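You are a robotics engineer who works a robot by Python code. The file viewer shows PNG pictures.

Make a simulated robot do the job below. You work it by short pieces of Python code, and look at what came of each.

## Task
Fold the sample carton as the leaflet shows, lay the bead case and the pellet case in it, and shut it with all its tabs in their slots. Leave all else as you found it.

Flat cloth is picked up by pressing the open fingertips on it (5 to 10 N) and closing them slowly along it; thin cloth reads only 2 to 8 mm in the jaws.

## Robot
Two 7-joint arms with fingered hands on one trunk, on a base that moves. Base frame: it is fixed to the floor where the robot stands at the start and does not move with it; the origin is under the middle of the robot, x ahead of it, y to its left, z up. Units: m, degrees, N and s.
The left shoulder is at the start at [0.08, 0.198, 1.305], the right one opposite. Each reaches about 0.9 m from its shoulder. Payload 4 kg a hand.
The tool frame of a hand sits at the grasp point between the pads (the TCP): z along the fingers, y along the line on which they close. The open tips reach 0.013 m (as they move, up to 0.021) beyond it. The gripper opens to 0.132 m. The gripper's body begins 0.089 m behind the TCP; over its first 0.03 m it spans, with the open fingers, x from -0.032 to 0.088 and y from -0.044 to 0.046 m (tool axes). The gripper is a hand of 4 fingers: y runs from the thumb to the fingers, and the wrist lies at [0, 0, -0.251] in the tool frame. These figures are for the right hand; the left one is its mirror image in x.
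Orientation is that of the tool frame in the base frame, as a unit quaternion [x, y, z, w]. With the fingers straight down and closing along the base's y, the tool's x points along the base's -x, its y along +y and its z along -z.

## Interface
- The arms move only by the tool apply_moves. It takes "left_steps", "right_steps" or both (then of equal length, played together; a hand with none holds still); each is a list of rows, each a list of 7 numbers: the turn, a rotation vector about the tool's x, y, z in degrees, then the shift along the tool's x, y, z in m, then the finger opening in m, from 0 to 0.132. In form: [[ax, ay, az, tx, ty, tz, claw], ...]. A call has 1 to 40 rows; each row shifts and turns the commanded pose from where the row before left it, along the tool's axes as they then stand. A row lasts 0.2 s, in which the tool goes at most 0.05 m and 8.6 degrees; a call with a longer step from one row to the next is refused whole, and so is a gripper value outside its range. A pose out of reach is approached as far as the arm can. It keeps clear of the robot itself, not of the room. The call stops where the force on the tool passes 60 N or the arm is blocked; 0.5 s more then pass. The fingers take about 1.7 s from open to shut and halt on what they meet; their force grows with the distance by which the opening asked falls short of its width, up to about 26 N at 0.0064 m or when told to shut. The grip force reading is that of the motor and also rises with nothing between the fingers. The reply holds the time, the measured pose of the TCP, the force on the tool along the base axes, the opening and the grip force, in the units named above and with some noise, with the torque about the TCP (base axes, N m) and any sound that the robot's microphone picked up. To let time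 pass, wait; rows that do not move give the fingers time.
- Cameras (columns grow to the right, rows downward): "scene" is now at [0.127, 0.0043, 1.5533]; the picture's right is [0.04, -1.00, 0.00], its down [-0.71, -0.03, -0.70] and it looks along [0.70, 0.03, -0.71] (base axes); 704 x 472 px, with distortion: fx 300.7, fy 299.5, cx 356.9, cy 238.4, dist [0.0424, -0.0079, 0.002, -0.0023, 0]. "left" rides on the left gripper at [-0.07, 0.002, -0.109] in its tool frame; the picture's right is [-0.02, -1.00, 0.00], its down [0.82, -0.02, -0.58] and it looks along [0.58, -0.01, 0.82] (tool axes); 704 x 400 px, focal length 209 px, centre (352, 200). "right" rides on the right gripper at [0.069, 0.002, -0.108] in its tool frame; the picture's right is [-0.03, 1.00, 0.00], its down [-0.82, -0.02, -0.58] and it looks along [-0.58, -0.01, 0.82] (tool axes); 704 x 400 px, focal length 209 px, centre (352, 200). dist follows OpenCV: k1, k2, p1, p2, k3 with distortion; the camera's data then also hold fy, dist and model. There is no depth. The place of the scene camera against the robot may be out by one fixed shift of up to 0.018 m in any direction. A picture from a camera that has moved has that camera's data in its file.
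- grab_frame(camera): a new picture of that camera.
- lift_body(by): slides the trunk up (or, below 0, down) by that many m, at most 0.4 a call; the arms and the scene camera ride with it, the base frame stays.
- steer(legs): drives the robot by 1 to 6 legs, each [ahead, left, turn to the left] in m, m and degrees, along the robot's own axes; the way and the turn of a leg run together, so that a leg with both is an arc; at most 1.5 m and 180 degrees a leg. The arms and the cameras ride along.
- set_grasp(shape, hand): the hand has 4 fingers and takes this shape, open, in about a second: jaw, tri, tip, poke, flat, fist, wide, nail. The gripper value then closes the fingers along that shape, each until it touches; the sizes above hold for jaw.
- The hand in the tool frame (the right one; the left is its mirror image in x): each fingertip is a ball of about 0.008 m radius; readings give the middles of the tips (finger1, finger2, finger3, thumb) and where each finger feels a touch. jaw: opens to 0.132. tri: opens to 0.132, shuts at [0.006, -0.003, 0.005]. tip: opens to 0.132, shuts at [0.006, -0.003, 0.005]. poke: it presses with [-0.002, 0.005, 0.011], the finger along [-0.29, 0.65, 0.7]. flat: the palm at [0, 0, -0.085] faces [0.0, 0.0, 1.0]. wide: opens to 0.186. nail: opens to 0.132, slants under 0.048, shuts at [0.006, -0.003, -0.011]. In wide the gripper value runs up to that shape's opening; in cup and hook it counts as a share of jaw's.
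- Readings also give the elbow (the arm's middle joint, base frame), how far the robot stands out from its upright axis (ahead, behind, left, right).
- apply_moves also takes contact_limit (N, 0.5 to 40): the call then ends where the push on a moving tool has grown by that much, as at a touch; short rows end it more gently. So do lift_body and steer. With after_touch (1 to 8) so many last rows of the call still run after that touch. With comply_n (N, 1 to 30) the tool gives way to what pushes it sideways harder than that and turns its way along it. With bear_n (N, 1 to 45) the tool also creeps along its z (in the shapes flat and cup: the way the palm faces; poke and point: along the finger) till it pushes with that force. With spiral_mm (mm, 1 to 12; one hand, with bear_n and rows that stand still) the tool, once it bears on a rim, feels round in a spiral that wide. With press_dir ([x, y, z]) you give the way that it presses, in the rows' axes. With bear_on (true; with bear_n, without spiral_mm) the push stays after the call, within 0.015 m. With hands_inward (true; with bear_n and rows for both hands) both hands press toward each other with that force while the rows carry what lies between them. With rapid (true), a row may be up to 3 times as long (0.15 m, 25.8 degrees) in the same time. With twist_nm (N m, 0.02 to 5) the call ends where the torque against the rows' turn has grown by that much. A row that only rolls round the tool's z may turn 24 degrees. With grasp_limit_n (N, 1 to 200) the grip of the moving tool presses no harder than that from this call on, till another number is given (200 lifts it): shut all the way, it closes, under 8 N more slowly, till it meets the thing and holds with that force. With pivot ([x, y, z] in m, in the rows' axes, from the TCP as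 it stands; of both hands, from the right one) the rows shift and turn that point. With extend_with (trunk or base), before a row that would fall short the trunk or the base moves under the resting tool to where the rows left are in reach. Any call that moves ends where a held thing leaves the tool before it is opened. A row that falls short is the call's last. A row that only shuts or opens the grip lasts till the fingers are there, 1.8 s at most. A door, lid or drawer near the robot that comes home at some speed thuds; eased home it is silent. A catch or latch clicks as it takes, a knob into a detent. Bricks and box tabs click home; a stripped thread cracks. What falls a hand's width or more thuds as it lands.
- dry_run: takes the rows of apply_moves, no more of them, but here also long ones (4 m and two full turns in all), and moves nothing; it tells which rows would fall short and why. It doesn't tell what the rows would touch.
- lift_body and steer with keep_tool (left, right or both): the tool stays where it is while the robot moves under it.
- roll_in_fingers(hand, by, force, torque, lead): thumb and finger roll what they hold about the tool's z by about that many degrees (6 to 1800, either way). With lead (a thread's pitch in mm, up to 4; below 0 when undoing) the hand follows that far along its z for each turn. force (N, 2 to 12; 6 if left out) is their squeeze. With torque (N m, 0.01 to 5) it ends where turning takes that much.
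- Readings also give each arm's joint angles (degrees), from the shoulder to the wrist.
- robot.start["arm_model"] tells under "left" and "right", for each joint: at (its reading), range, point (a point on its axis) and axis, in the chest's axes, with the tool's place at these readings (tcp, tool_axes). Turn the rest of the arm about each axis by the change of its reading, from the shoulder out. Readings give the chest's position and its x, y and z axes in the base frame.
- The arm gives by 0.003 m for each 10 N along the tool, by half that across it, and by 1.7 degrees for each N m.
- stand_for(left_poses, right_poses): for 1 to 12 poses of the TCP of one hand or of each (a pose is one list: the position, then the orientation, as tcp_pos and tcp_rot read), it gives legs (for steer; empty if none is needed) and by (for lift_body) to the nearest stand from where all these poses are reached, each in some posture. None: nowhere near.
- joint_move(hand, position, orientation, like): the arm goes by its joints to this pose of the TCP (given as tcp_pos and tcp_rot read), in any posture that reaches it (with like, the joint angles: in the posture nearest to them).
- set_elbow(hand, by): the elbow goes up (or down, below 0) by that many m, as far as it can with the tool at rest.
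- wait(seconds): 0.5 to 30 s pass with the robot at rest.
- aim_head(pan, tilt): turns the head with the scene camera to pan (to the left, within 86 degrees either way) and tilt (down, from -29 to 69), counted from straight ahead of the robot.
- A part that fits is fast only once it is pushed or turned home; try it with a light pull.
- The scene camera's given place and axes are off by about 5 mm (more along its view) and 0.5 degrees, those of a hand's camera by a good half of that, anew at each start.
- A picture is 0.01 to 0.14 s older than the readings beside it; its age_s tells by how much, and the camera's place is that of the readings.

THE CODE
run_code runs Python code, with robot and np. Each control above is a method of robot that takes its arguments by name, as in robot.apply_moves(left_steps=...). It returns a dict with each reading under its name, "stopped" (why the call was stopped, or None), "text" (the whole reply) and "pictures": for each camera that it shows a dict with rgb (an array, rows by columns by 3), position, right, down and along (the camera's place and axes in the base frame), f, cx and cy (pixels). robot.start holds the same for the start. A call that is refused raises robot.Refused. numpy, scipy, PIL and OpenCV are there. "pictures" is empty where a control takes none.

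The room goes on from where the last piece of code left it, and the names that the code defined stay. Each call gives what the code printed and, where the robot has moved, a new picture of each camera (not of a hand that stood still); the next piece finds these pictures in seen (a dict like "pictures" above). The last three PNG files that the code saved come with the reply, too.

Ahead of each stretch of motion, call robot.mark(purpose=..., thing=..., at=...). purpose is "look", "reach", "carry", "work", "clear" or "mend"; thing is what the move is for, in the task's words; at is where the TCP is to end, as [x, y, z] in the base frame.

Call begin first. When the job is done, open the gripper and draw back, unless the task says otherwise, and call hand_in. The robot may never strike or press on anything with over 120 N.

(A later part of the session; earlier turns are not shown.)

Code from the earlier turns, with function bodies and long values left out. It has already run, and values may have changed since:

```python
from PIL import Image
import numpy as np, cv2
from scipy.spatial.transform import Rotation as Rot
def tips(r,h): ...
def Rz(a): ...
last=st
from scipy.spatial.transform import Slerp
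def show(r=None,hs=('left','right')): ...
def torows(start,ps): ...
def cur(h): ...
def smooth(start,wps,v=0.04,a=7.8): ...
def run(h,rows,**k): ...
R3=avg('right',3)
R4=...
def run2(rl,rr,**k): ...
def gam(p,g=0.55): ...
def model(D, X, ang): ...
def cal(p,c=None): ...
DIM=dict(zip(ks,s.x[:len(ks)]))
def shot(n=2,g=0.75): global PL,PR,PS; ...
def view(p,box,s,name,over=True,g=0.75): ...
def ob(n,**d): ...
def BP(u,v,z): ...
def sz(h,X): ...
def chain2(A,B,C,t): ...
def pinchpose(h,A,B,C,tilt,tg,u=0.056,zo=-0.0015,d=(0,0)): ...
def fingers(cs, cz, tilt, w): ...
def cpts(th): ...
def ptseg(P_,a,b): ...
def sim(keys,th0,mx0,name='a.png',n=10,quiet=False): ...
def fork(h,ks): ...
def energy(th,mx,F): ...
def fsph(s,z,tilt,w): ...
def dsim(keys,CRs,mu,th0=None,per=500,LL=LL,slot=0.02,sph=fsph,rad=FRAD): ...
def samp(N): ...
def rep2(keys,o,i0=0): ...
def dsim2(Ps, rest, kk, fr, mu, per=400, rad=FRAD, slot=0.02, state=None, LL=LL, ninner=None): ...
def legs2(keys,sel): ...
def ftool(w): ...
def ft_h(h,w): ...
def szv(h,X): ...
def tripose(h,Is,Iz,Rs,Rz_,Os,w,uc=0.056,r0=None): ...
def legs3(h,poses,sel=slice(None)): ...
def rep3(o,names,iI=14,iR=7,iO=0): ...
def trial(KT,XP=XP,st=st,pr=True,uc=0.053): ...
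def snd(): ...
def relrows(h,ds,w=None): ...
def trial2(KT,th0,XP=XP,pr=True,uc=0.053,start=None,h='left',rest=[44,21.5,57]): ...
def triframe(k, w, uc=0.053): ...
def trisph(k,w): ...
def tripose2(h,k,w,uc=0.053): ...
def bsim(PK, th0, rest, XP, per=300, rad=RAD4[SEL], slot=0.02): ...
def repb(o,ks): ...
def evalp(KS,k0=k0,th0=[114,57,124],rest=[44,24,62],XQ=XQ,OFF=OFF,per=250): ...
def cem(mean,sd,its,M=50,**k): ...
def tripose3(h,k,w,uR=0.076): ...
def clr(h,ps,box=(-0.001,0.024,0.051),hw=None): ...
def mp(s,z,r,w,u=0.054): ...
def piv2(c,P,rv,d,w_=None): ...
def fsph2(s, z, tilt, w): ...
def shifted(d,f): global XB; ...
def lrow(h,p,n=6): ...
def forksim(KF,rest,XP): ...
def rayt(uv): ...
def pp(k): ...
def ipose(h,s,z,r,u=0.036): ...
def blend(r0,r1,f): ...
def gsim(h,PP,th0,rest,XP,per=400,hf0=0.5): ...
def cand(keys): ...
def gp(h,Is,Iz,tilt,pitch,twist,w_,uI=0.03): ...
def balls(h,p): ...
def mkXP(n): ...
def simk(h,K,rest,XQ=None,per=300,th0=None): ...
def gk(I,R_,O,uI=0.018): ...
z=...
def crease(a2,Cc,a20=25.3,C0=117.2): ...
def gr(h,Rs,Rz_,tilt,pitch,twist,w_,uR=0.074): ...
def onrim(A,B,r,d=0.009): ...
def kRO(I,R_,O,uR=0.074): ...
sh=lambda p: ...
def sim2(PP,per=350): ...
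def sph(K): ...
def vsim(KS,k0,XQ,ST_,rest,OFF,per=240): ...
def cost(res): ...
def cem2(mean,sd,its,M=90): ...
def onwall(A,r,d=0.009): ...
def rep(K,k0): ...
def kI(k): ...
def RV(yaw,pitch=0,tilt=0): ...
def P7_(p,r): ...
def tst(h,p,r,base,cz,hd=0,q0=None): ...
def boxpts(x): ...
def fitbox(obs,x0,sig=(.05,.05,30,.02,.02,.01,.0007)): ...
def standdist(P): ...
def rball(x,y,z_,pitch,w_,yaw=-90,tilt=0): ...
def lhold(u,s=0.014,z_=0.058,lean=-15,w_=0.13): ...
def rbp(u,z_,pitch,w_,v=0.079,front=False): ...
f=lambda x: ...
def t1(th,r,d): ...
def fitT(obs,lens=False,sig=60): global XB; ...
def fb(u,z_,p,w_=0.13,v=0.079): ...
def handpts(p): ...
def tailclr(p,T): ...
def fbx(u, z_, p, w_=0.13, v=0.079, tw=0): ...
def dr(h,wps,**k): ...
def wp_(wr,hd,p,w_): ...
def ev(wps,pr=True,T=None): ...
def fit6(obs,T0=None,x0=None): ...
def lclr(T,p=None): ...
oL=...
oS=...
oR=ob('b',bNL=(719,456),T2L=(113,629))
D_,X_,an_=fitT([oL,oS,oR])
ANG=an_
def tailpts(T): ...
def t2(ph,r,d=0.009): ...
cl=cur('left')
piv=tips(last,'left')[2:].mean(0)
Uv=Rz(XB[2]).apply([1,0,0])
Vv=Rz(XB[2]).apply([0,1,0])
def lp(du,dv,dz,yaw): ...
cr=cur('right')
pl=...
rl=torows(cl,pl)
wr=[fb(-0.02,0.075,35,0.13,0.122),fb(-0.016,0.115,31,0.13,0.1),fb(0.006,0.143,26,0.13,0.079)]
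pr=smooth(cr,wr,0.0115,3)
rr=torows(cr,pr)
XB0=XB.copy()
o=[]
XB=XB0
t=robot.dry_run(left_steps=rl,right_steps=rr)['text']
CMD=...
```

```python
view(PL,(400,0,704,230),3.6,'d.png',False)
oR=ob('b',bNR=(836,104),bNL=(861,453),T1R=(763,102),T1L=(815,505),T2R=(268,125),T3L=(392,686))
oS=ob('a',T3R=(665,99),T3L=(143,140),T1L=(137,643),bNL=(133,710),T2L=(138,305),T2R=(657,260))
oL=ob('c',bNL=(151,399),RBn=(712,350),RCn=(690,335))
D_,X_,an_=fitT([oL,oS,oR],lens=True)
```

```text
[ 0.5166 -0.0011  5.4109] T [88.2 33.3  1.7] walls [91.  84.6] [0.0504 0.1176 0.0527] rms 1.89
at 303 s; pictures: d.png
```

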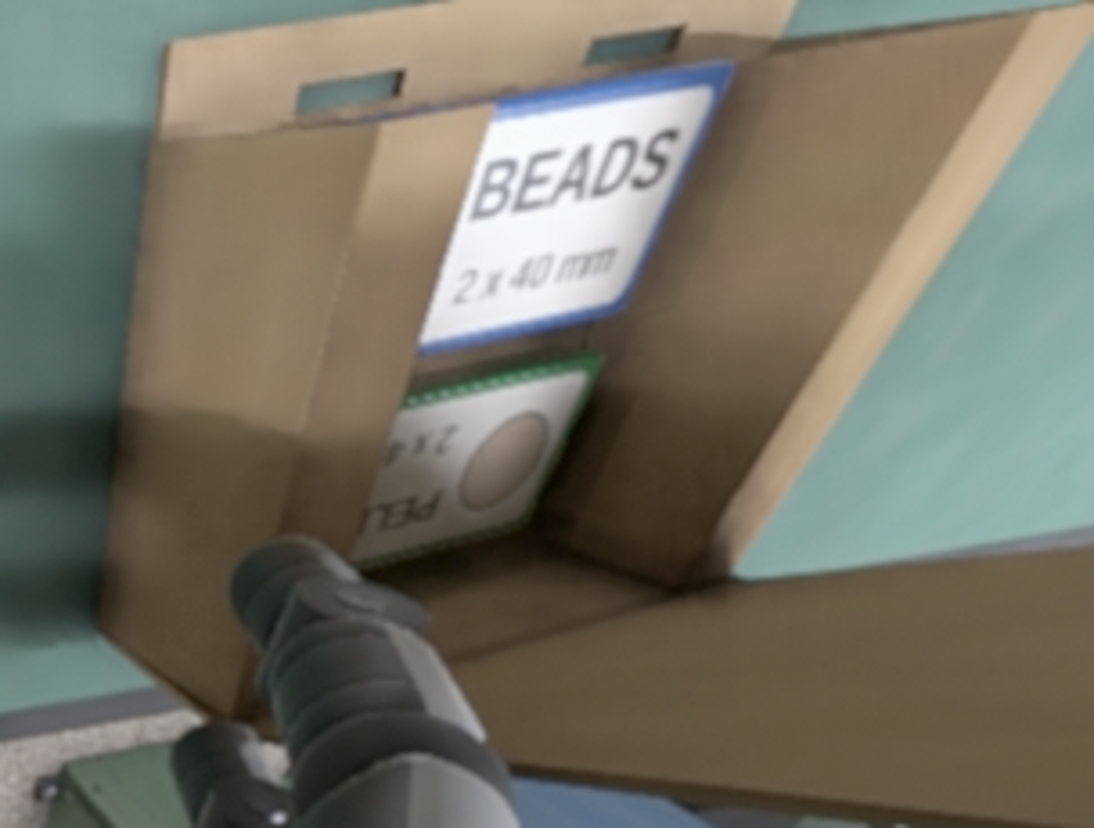

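```python
oL=ob('d',bFL=(168,45),LAf=(160,138),LBf=(380,124),LCf=(495,104),bNL=(101,627),RCf=(1033,12),RBn=(733,578),LF0=(299,100),LF1=(402,85),RF1=(588,52),RF0=(682,41))
D_,X_,an_=fitT([oL,oS,oR],lens=True)
x6,m6,R6=fit6([oL,oS,oR],(88,34,0))
m=model(D_,X_,an_)
# flap plane points seen by the right camera
O=m['T2R'];ev_=(m['T2L']-O)/np.linalg.norm(m['T2L']-O);er=(m['T3R']-O)/np.linalg.norm(m['T3R']-O);nn=np.cross(ev_,er)
def onpl(p,uv,O,nn):
    q=cal(p);d=np.array(q['along'])+(uv[0]-q['cx'])/q['f']*np.array(q['right'])+(uv[1]-q['cy'])/q['f']*np.array(q['down']);P0=np.array(q['position']);return P0+d*((O-P0)@nn)/(d@nn)
pts=ob('b',e0=(0,274),a0=(47,323),a1=(35,337),a2=(117,421),a3=(145,427),b0=(288,573),b1=(279,585),b2=(324,629),b3=(340,632),e1=(392,686),c0=(268,125),c1=(464,460))[1]
for k,v in pts.items():
    P=onpl(PR,v,O,nn)-O;print(k,round(P@ev_,4),round(P@er,4))
for k,v in ob('d',s0=(301,88),s1=(402,70),s2=(399,98),s3=(296,114),t0=(591,38),t1=(685,25),t2=(678,51),t3=(585,64),fl=(168,45),wall=(160,138))[1].items():
    P=onpl(PL,v,np.array([0,0,0.8622]),np.array([0,0,1.]));print(k,Rz(X_[2]).inv().apply(P-np.r_[X_[:2],0.8622]).round(4))
```

```text
[ 0.5152 -0.0017  5.1995] T [89.5 33.1 -2.5] walls [94.8 91.1] [0.0506 0.1176 0.0522] rms 0.8
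pos [ 0.5152 -0.0014  0.8624] yaw,pitch,roll [ 5.2 -0.2 -0. ] T [89.5 34.6 -5.3] walls [94.5 91.7] rms 0.65
e0 0.0227 0.0521
a0 0.0323 0.052
a1 0.0345 0.0551
a2 0.054 0.0552
a3 0.0566 0.0522
b0 0.1041 0.0516
b1 0.1068 0.055
b2 0.1261 0.0547
b3 0.1293 0.0524
e1 0.1576 0.0523
c0 0.001 0.0005
c1 0.0868 0.0003
s0 [0.1174 0.1267 0.    ]
s1 [0.1179 0.1031 0.    ]
s2 [0.1133 0.102  0.    ]
s3 [0.1133 0.1267 0.    ]
t0 [0.1184 0.0558 0.    ]
t1 [0.1183 0.0304 0.    ]
t2 [0.1139 0.0293 0.    ]
t3 [0.1141 0.0548 0.    ]
fl [0.1268 0.1582 0.    ]
wall [0.1129 0.1576 0.    ]
at 303 s; pictures: none, as the robot has not moved
```

```python
XB=X_;ANG=an_;ANG['T']=(89.5,33.3,0);DIM.update(T1=0.051,T2=0.1172,T3=0.052)
import os,glob
print(sorted([(f,os.path.getsize(f)) for f in glob.glob('*.png')]))
def walk(o,path,d=0):
    if isinstance(o,dict):
        if 'rgb' in o and 'position' in o: yield path,o
        elif d<3:
            for k,v in list(o.items()): yield from walk(v,path+'['+repr(k)+']',d+1)
    elif isinstance(o,(list,tuple)) and d<3 and len(o)<50:
        for i,v in enumerate(o): yield from walk(v,path+'[%d]'%i,d+1)
found={}
for n,v in list(globals().items()):
    if n.startswith('_') or n=='found': continue
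    for p,o in walk(v,n): found.setdefault(id(o),(p,o))
for p,o in walk(robot.start,'start'): found.setdefault(id(o),(p,o))
for p,o in found.values(): print(p,np.round(o['position'],2),np.round(o['along'],2),o['rgb'].shape)
```

```text
[('a.png', 360288), ('b.png', 543458), ('c.png', 585308), ('d.png', 395174)]
seen['scene'] [0.15 0.21 1.63] [ 0.47 -0.   -0.88] (472, 704, 3)
seen['right'] [0.41 0.01 1.07] [ 0.34  0.59 -0.73] (400, 704, 3)
seen['left'] [0.61 0.28 1.03] [-0.59 -0.2  -0.79] (400, 704, 3)
R_ [ 0.29 -0.16  1.07] [ 0.58 -0.01 -0.82] (400, 704, 3)
S2 [0.3  0.   1.65] [ 0.7   0.03 -0.72] (472, 704, 3)
R2 [ 0.46 -0.16  1.17] [ 0.58 -0.02 -0.82] (400, 704, 3)
L2 [0.6  0.17 1.17] [-0.58 -0.01 -0.82] (400, 704, 3)
R3 [ 0.9  -0.03  1.29] [-0.56  0.09 -0.82] (400, 704, 3)
R4 [0.89 0.1  1.26] [-0.56  0.13 -0.82] (400, 704, 3)
R5 [ 0.49 -0.17  1.2 ] [ 0.05 -0.23 -0.97] (400, 704, 3)
L5 [0.6  0.13 1.05] [-0.58 -0.17 -0.8 ] (400, 704, 3)
S5 [0.11 0.05 1.63] [ 0.47  0.   -0.88] (472, 704, 3)
L6 [0.63 0.12 0.98] [-0.58 -0.25 -0.77] (400, 704, 3)
R7 [ 0.62 -0.13  0.99] [-0.57  0.09 -0.82] (400, 704, 3)
L7 [0.63 0.12 0.98] [-0.58 -0.25 -0.78] (400, 704, 3)
R8 [ 0.62 -0.1   1.  ] [-0.58  0.09 -0.81] (400, 704, 3)
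L8 [0.63 0.12 0.98] [-0.58 -0.25 -0.78] (400, 704, 3)
VIEW['a'][0] [0.15 0.21 1.63] [ 0.47 -0.   -0.88] (472, 704, 3)
VIEW['b'][0] [0.41 0.01 1.07] [ 0.34  0.59 -0.73] (400, 704, 3)
VIEW['c'][0] [0.61 0.28 1.03] [-0.59 -0.2  -0.79] (400, 704, 3)
PL0 [0.63 0.23 1.08] [-0.58 -0.05 -0.81] (400, 704, 3)
o1[0] [0.62 0.02 0.97] [-0.62 -0.54 -0.58] (400, 704, 3)
o2[0] [0.63 0.21 1.  ] [-0.6  -0.31 -0.74] (400, 704, 3)
o3[0] [0.11 0.05 1.62] [ 0.47  0.   -0.88] (472, 704, 3)
o4[0] [0.55 0.13 1.02] [-0.03  0.59 -0.8 ] (400, 704, 3)
oa[0] [0.47 0.01 1.18] [ 0.35  0.59 -0.73] (400, 704, 3)
ob_[0] [0.65 0.24 1.01] [-0.57 -0.21 -0.79] (400, 704, 3)
oc[0] [0.14 0.21 1.63] [ 0.47 -0.   -0.88] (472, 704, 3)
o_[0][0] [0.63 0.12 0.99] [-0.58  0.03 -0.82] (400, 704, 3)
start['pictures']['scene'] [0.13 0.   1.55] [ 0.7   0.03 -0.71] (472, 704, 3)
start['pictures']['left'] [0.42 0.17 1.07] [-0.58 -0.02 -0.82] (400, 704, 3)
at 303 s; pictures: none, as the robot has not moved
```

```python
Image.fromarray(gam(R4,0.9)).rotate(180).resize((1408,800),Image.BICUBIC).save('a.png')
Image.fromarray(gam(R3,0.9)).rotate(180).resize((1408,800),Image.BICUBIC).save('b.png')
```

```text
at 303 s; pictures: a.png, b.png
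```

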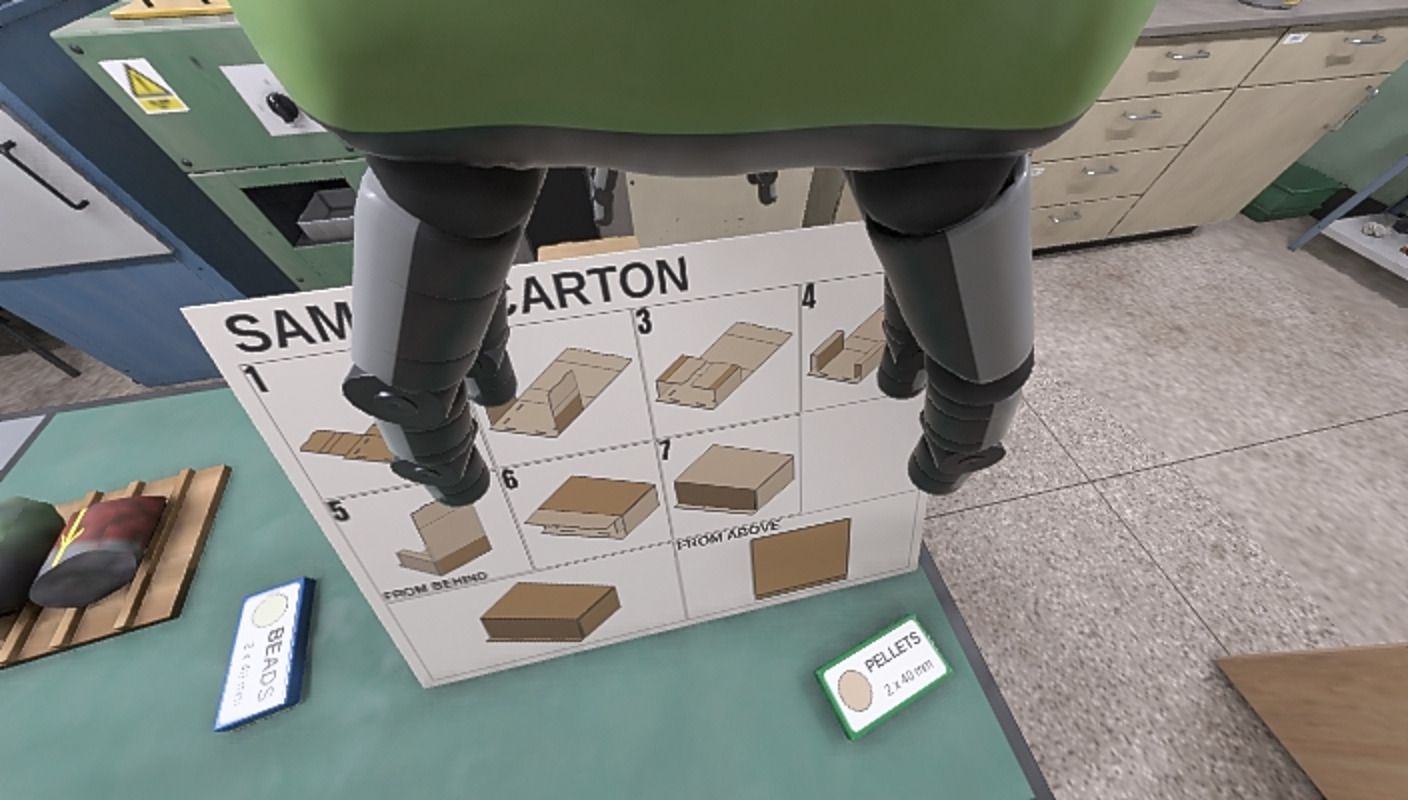

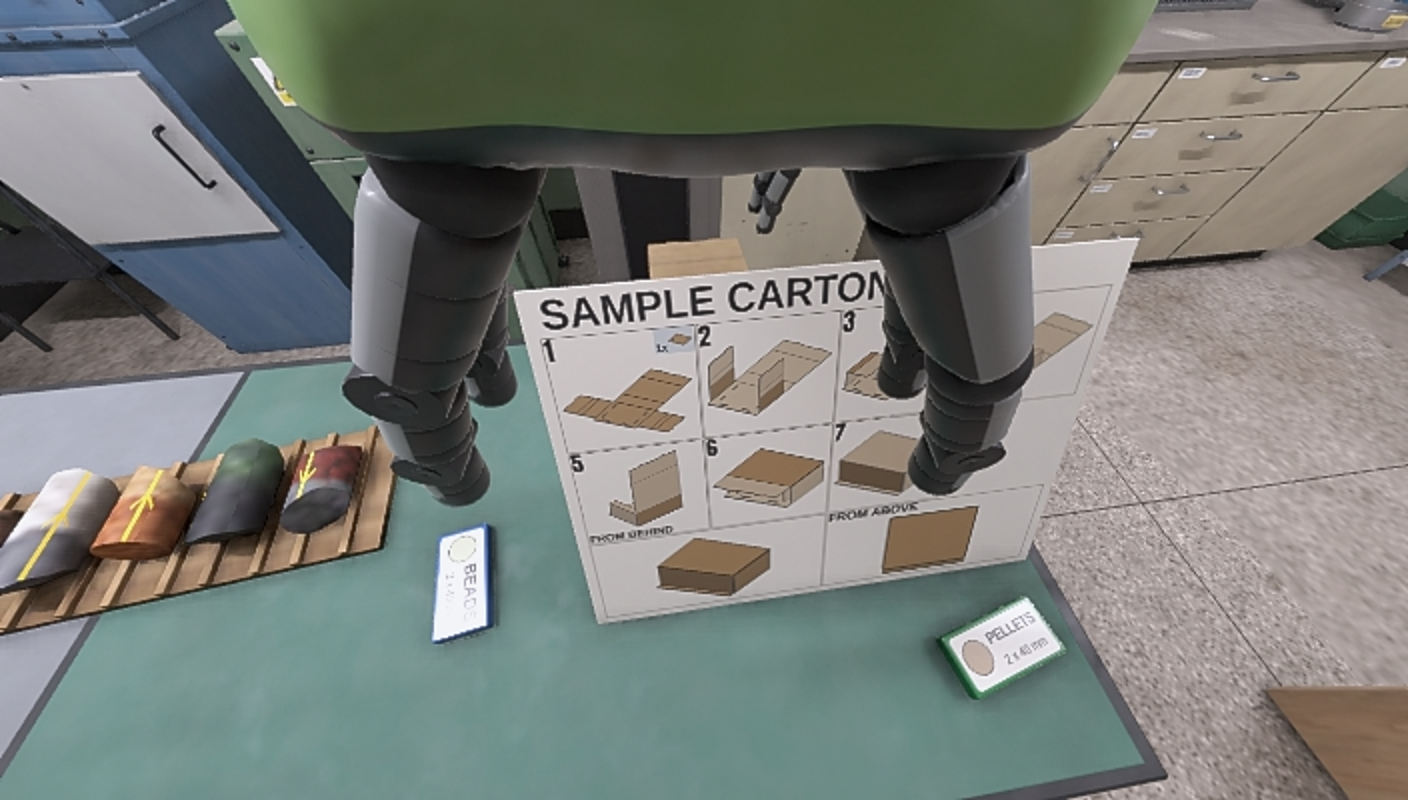

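```python
def t2(ph,r,d=0.009): a=np.radians(ph);return r*np.sin(a)-d*np.cos(a),DIM['T1']+r*np.cos(a)+d*np.sin(a)
print(szv('right',tips(last,'right')).round(4),szv('left',tips(last,'left'))[2:].round(4),[lclr((89.5,a,0)) for a in(45,60,70,80,90)])
w1=[fb(*t2(33,0.106,0.014),24)];w2=[fb(*t2(37,0.099,0.008),23),fb(*t2(43,0.092,0.006),21.5),fb(*t2(49,0.086,0.005),20)]
p1=smooth(CMD['right'],w1,0.016,3);p2=smooth(w1[-1],w2,0.007,2)
rr=torows(CMD['right'],p1+p2);print(len(rr),robot.dry_run(right_steps=rr)['text'][:22])
robot.mark(purpose='work',thing='sample carton, lid',at=[float(x) for x in w2[-1][0]])
run('right',rr+z(0.13,2));CMD['right']=w2[-1];show(hs=('right',));snd();print(szv('right',tips(last,'right'))[2:].round(4),last['right_wrist_torque'])
ANG['T']=(89.5,47,0)
shot(2);view(PS,(365,165,485,285),7,'a.png',True);view(PR,(0,0,400,400),2.4,'b.png',True,g=0.7);view(PL,(400,0,704,300),3.2,'c.png',True)
```

```text
[[ 0.0684  0.0784 -0.1187]
 [ 0.1032  0.0788 -0.1167]
 [ 0.0967  0.1413  0.0164]
 [ 0.0613  0.1407  0.0136]] [[-0.0217  0.0759  0.0179]
 [-0.0164  0.0756  0.0532]] [12, 9, 8, 14, 21]
8 every row is in reach

t 305.6 stopped None base [0.041, 0.2145, -0.2] chest [0.0409, 0.2106, 1.4071]
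right pos [0.4987, 0.0754, 0.952] x [ 0.09 -1.    0.  ] z [ 0.32  0.02 -0.95] F [-0.4, -0.3, 0.2] w 0.1306 gf 0.1 q [-11.0, -21.3, 33.8, 102.4, 138.0, 118.1, -34.8]
left_mean force: [-0.04, -0.05, -0.01]
right_mean force: [-0.28, -0.08, 0.57]
right_touch: [-, -, [-0.0232, -0.0804, 0.0104], -]
right joints allow a turn about the tool's z of: [210.0, -140.0]
stops so far: 1
[]
[[0.0955 0.1098 0.0625]
 [0.06   0.1094 0.0613]] [0.04, -0.01, -0.02]
at 306 s; pictures: scene, right, a.png, b.png, c.png
```

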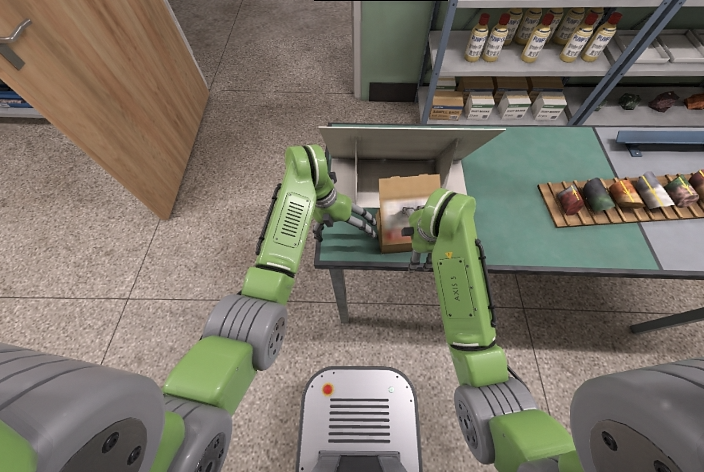

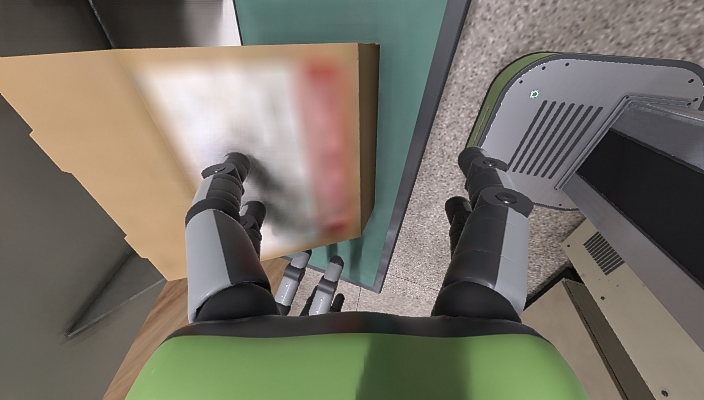

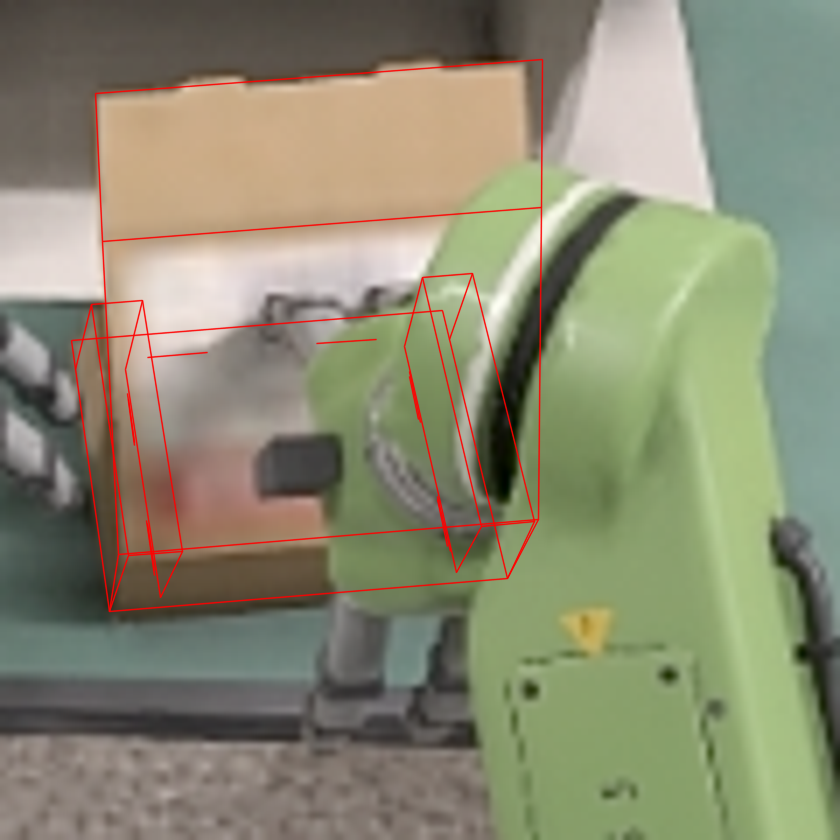

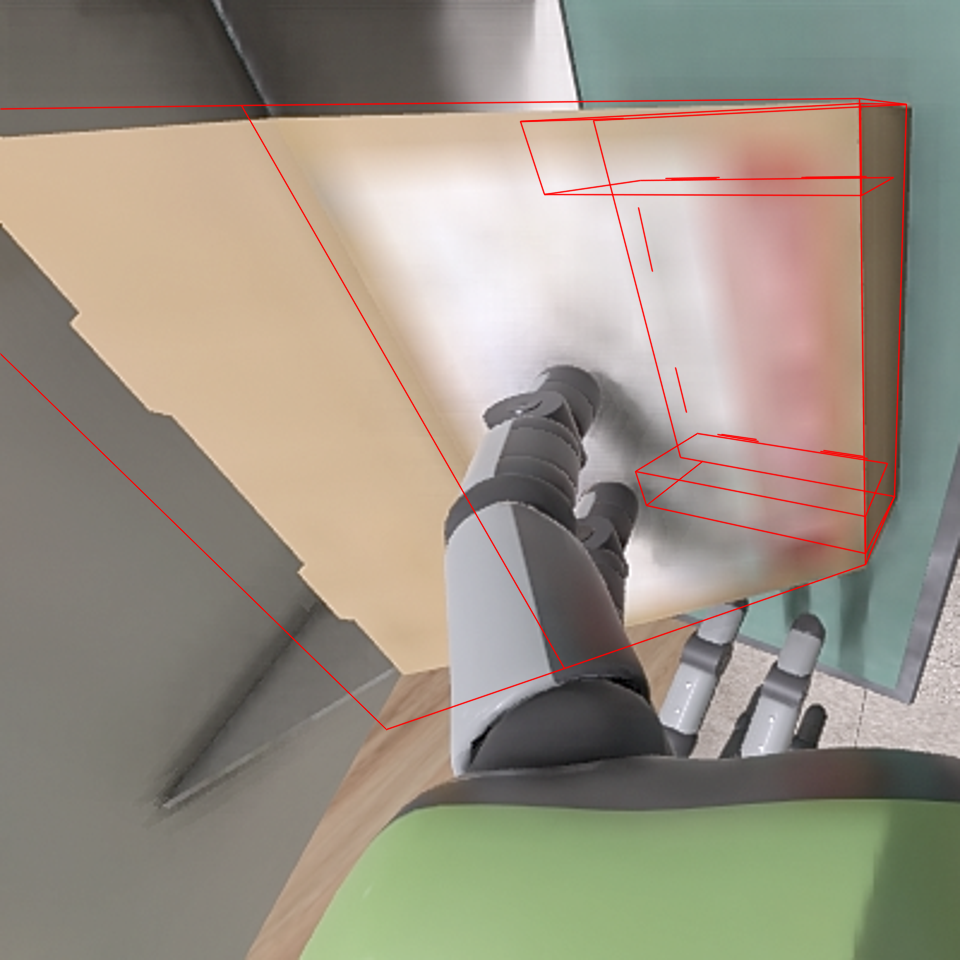

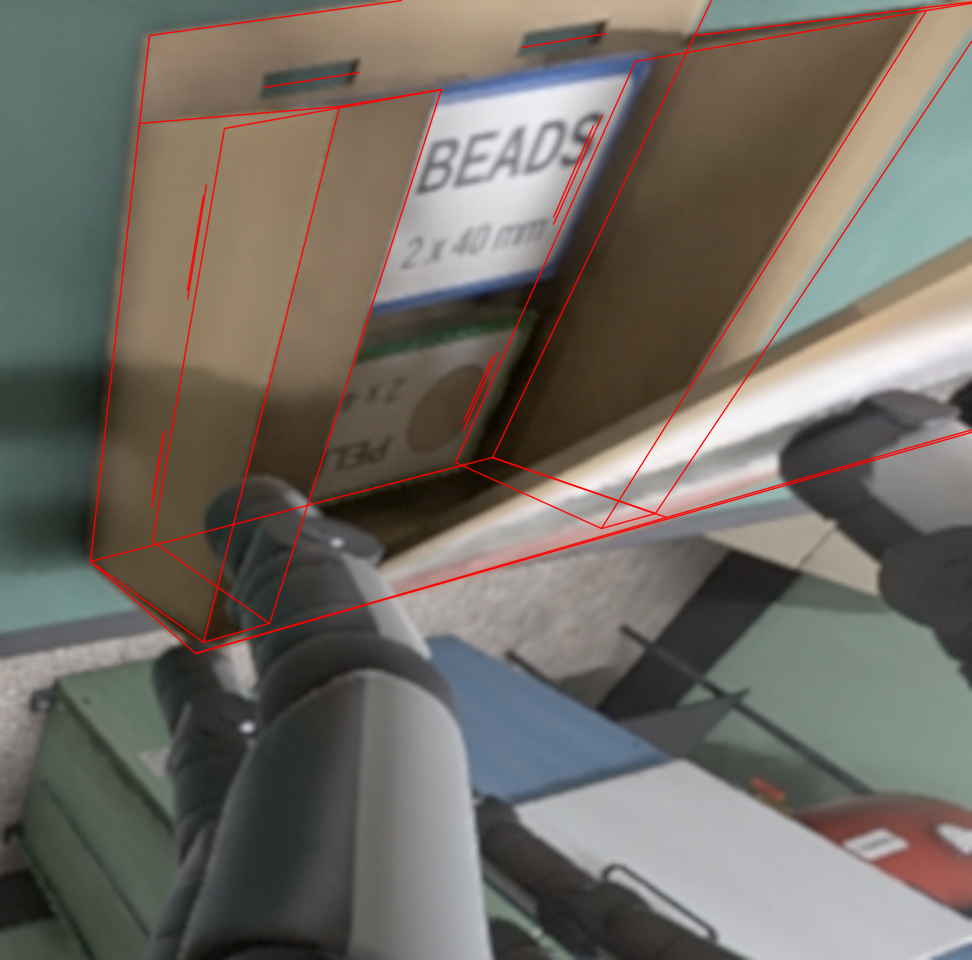

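```python
wa=[fb(0.088,0.094,13.5,0.131),fb(0.114,0.074,6.5,0.132),fb(0.1365,0.061,1.5,0.132)]
pa=smooth(CMD['right'],wa,0.014,3.5);ra=torows(CMD['right'],pa)
wb=[fb(0.137,0.049,0.5,0.132),fb(0.137,0.0365,0,0.132)]
pb=smooth(wa[-1],wb,0.005,2);rb=torows(wa[-1],pb)
print(len(ra),len(rb),robot.dry_run(right_steps=ra+rb)['text'][:22])
robot.mark(purpose='work',thing='sample carton, lid',at=[float(x) for x in wa[-1][0]])
run('right',ra);CMD['right']=wa[-1];print(last['right_ft_force'],last.get('right_touch'),szv('right',tips(last,'right')).round(4));snd()
ANG['T']=(89.5,90,0)
shot(2);view(PS,(365,165,485,285),7,'a.png',True);view(PR,(100,0,604,400),2,'b.png',True,g=0.7);view(PL,(400,0,704,300),3.2,'c.png',True)
```

```text
6 5 every row is in reach

[-1.0, 0.2, 4.0] [None, None, [-0.018, -0.0739, 0.0112], [0.0182, -0.074, 0.0128]] [[ 0.0611  0.0585 -0.0121]
 [ 0.0969  0.0569 -0.0112]
 [ 0.0973  0.0605  0.1357]
 [ 0.0604  0.0614  0.1358]]
[]
at 307 s; pictures: scene, right, a.png, b.png, c.png
```

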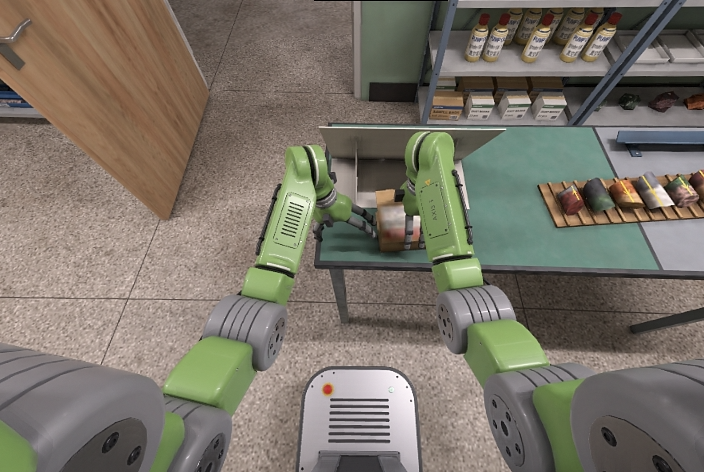

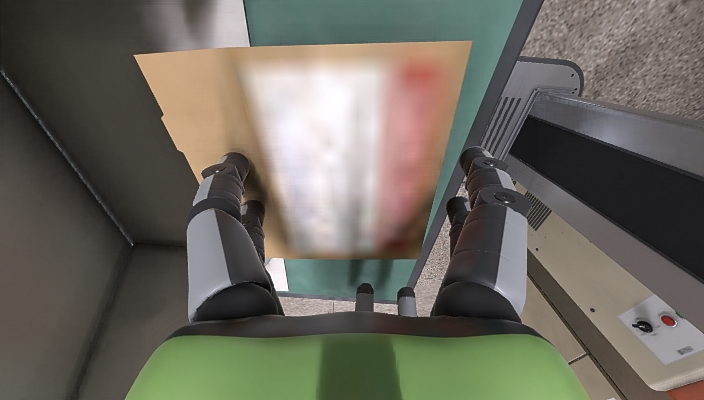

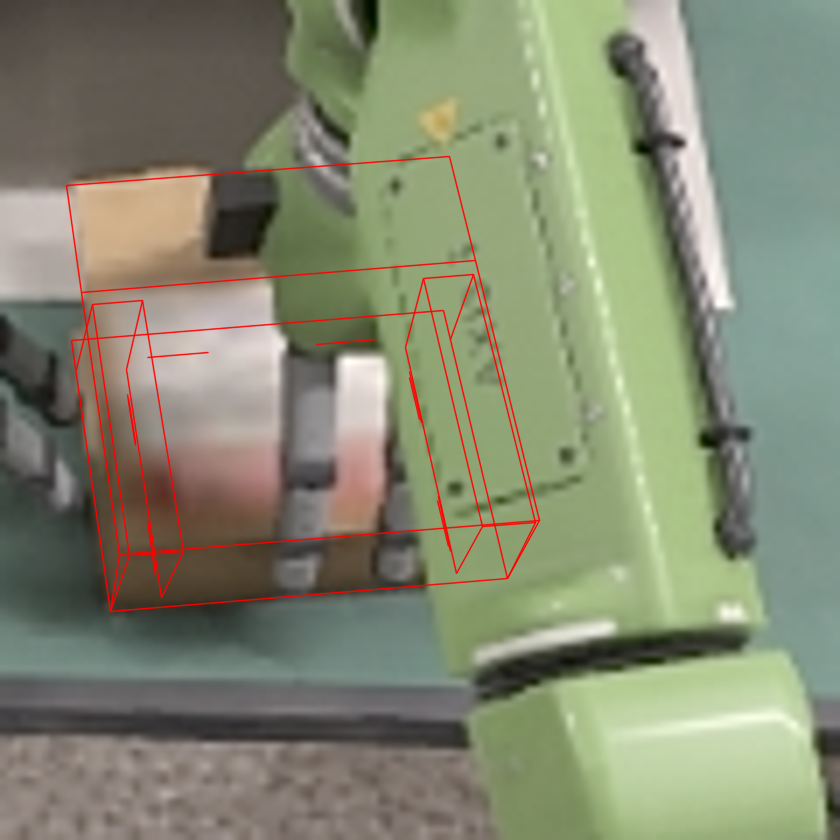

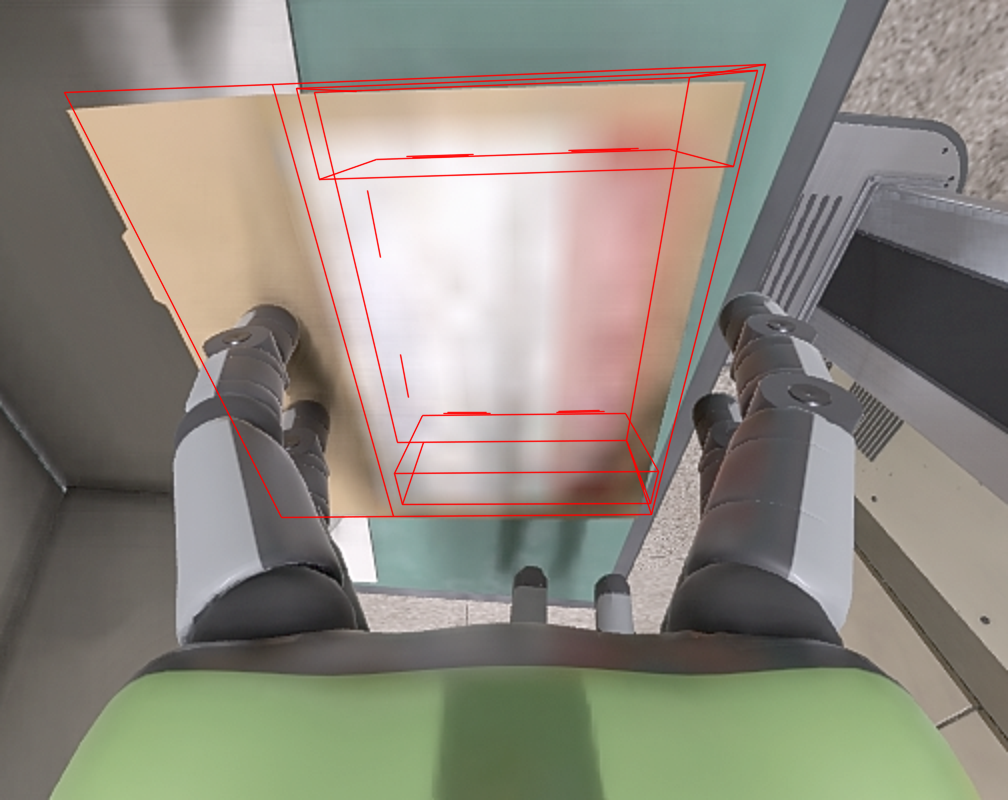

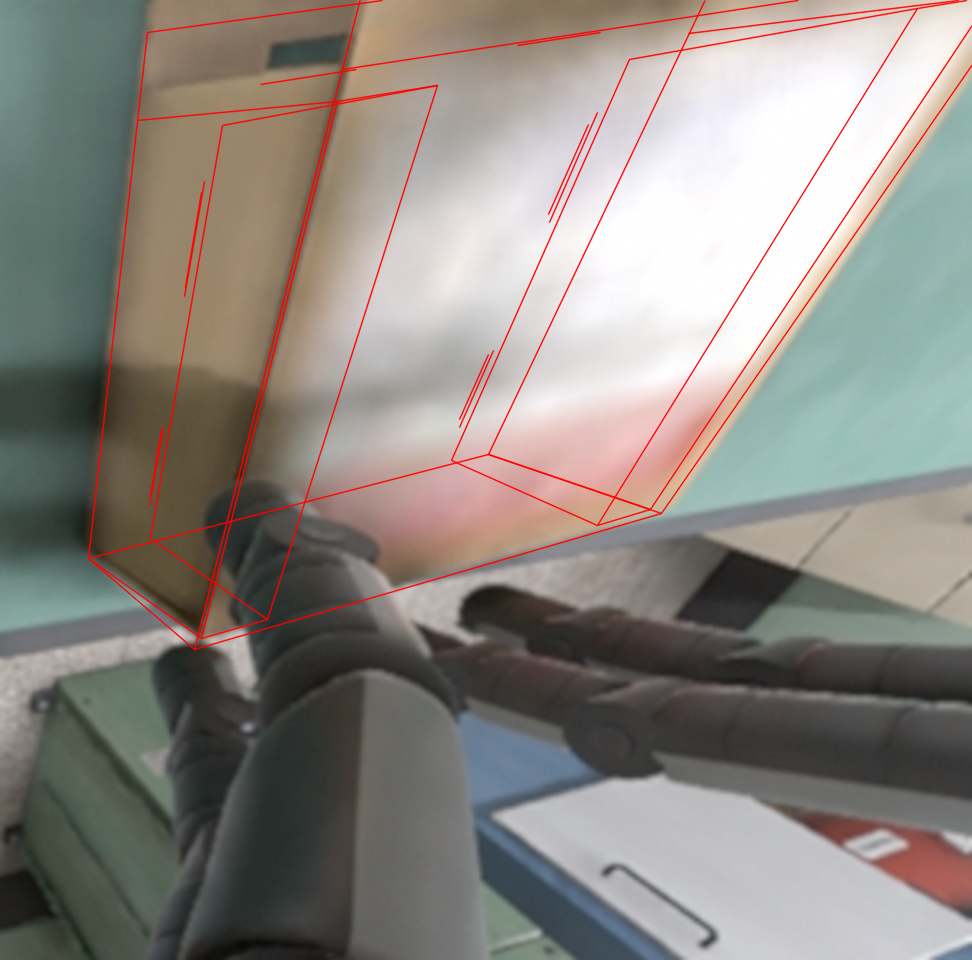

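```python
view(PR,(100,0,604,400),2.2,'b.png',False,g=0.8);view(PL,(400,0,704,300),3.4,'c.png',False)
```

```text
at 307 s; pictures: b.png, c.png
```

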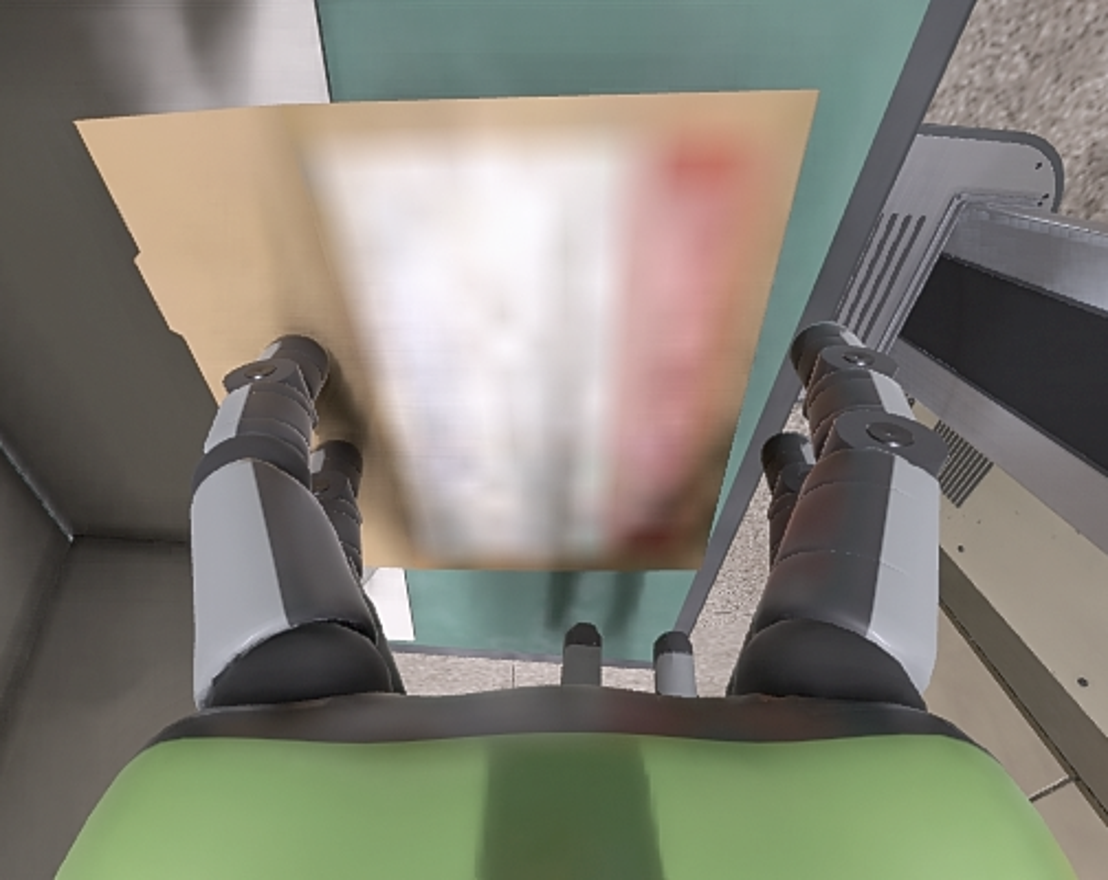

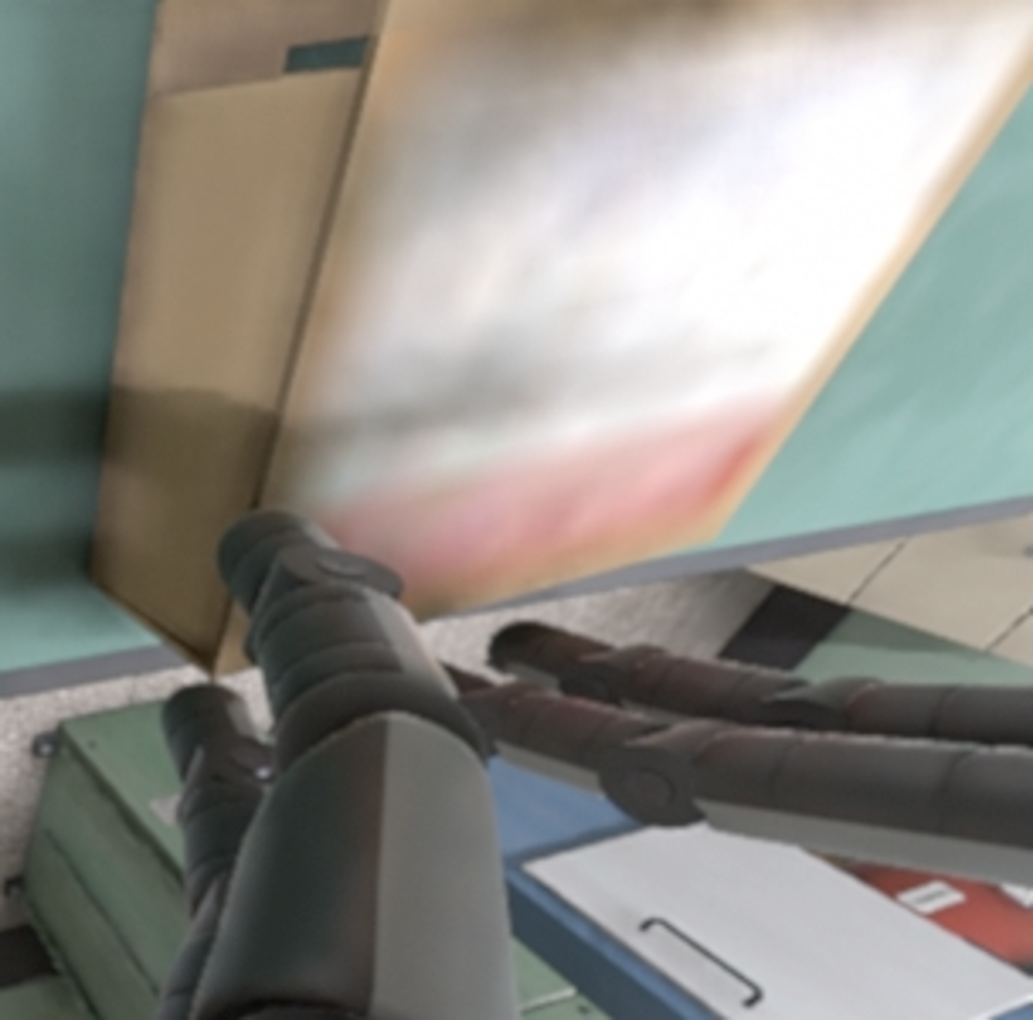

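```python
oR=ob('b',T1R=(818,90),T1L=(704,570),T3R=(75,121),T2R=(284,103))
oL=ob('c',bNL=(90,577),LAf=(146,96),T1L=(213,678),T1R=(718,537),LF0=(286,60))
ANG['T']=(89.5,90,5)
D_,X_,an_=fitT([oL,oR]);x6,m6,R6=fit6([oL,oR],(89.5,90,5))
XB=X_;ANG=an_
print(szv('right',tips(last,'right')).round(4))
for k,v in ob('b',p0=(315,0),p1=(330,100),p2=(408,572),p3=(413,638))[1].items():
    P=onpl(PR,v,np.array([0,0,0.8635]),np.array([0,0,1.]));print(k,P.round(4),Rz(XB[2]).inv().apply(P-np.r_[XB[:2],0.8622]).round(4))
print(model(DIM,XB,ANG)['bFR'].round(4))
view(PR,(220,0,280,60),14,'a.png',False,g=0.8)
```

```text
[0.5205 0.0009 5.2462] T [88.5 91.4  3.8] walls [91. 92.] [0.051  0.1172 0.052 ] rms 1.44
pos [0.52   0.0011 0.8648] yaw,pitch,roll [ 5.2 -0.6 -0.4] T [90.2 91.9  1.9] walls [93. 92.] rms 0.91
[[ 0.0591  0.0585 -0.0176]
 [ 0.0948  0.0569 -0.0167]
 [ 0.0951  0.0605  0.1303]
 [ 0.0582  0.0614  0.1303]]
p0 [ 0.6454 -0.013   0.8635] [ 0.1232 -0.0252  0.0013]
p1 [0.6463 0.0098 0.8635] [ 0.1261 -0.0026  0.0013]
p2 [0.65   0.2344 0.8635] [0.1503 0.2207 0.0013]
p3 [0.6551 0.303  0.8635] [0.1617 0.2886 0.0013]
[0.6472 0.0125 0.8622]
at 307 s; pictures: a.png
```

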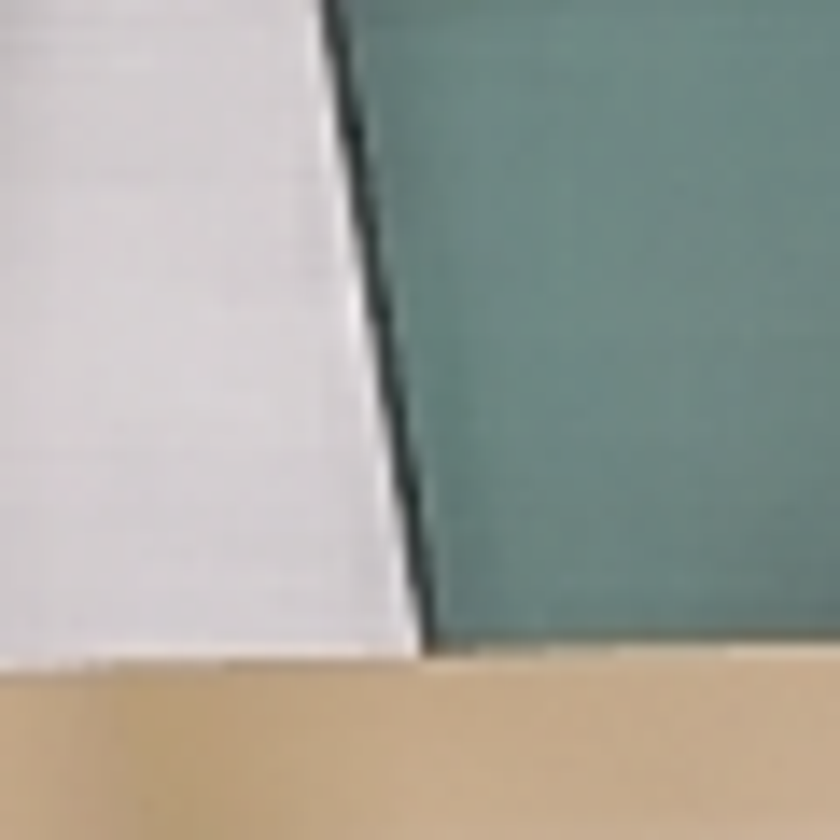

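```python
def strad(uf,zf,ur,zr,v=0.079):
    L=np.hypot(uf-ur,zf-zr);return fb(uf,zf,np.degrees(np.arctan2(zf-zr,uf-ur)),min(L-0.016,0.132),v)
wb=[strad(0.1345,0.0615,-0.0135,0.0575),strad(0.1372,0.055,-0.0108,0.055),strad(0.137,0.046,-0.0108,0.052),strad(0.137,0.0385,-0.0107,0.049)]
wb=[(a,b,0.132) for a,b,c in wb]
pb=smooth(CMD['right'],wb,0.0035,1.2);rb=torows(CMD['right'],pb)
cl=CMD['left'];piv=tips(last,'left')[2:].mean(0);tgt=BP(0.078,0.158+0.02,0.8615+0.078)
dy=XB[2]-(-2.9)
wl=[(tgt+Rz(dy).apply(cl[0]-piv),Rz(dy)*cl[1],0.13)]
sl=Slerp([0,1],Rot.concatenate([cl[1],wl[0][1]]));ss=np.linspace(0,1,len(rb)+1)[1:];ss=ss*ss*(3-2*ss)
pl=[(cl[0]+(wl[0][0]-cl[0])*s,sl(s),0.13) for s in ss];rl=torows(cl,pl)
print(len(rb),wl[0][0].round(3),lclr((89.5,90,0),wl[0]),lclr((89.5,80,60),wl[0]),round(standdist(wl[0][0]+wl[0][1].apply([-0.088,0,-0.108])),3),round(standdist(wb[-1][0]+wb[-1][1].apply([0,0,-0.22])),3))
t=robot.dry_run(left_steps=rl,right_steps=rb)['text'];print(t[:160])
if t.startswith('every row'):
    robot.mark(purpose='work',thing='sample carton, front flap',at=[float(x) for x in wb[-1][0]])
    r=run2(rl,rb,contact_limit=6);CMD={'right':wb[-1],'left':wl[-1]};show();snd();print(szv('right',tips(last,'right')).round(4))
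    ANG['T']=(89.5,90.5,55)
    shot(2);view(PR,(100,0,604,400),2,'b.png',True,g=0.7);view(PL,(380,0,704,330),3.2,'c.png',True)
```

```text
7 [0.577 0.258 0.928] 29 17 0.066 0.094
every row is in reach
left fingertips at the last pose, as now bent (base frame): [[0.587, 0.328, 0.901], [0.551, 0.324, 0.901], [0.562, 0.184, 0.939], [0.598, 
t 309.0 stopped stopped in row 5 (right hand): the force on the tool changed by as much as was asked; the commanded pose now lies on the row's line, as far along as the tool got base [0.041, 0.2145, -0.2] chest [0.0409, 0.2116, 1.4068]
left pos [0.5566, 0.2543, 0.9239] x [-1.   -0.02 -0.  ] z [ 0.01 -0.27 -0.96] F [-0.3, 0.6, 0.0] w 0.1301 gf 0.0 q [-11.2, -3.1, 47.7, 56.4, 154.4, 119.7, -115.9]
right pos [0.575, 0.0843, 0.9256] x [ 0.08 -1.    0.  ] z [-0. -0. -1.] F [-0.7, -0.6, 6.1] w 0.1322 gf 0.1 q [-9.2, 8.2, 31.3, 65.4, 130.8, 132.9, -44.8]
right_touch: [-, -, [-0.0179, -0.0738, 0.0116], [0.0173, -0.0727, 0.0119]]
left joints allow a turn about the tool's z of: [60.0, -290.0]
right joints allow a turn about the tool's z of: [220.0, -130.0]
stops so far: 1
stopped in row 5 (right hand): the force on the tool changed by as much as was asked; the commanded pose now lies on the row's line, as far along as the tool got
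[]
[[ 0.061   0.0598 -0.0122]
 [ 0.0968  0.0581 -0.011 ]
 [ 0.0958  0.0582  0.136 ]
 [ 0.06    0.058   0.1346]]
at 309 s; pictures: scene, right, left, b.png, c.png
```

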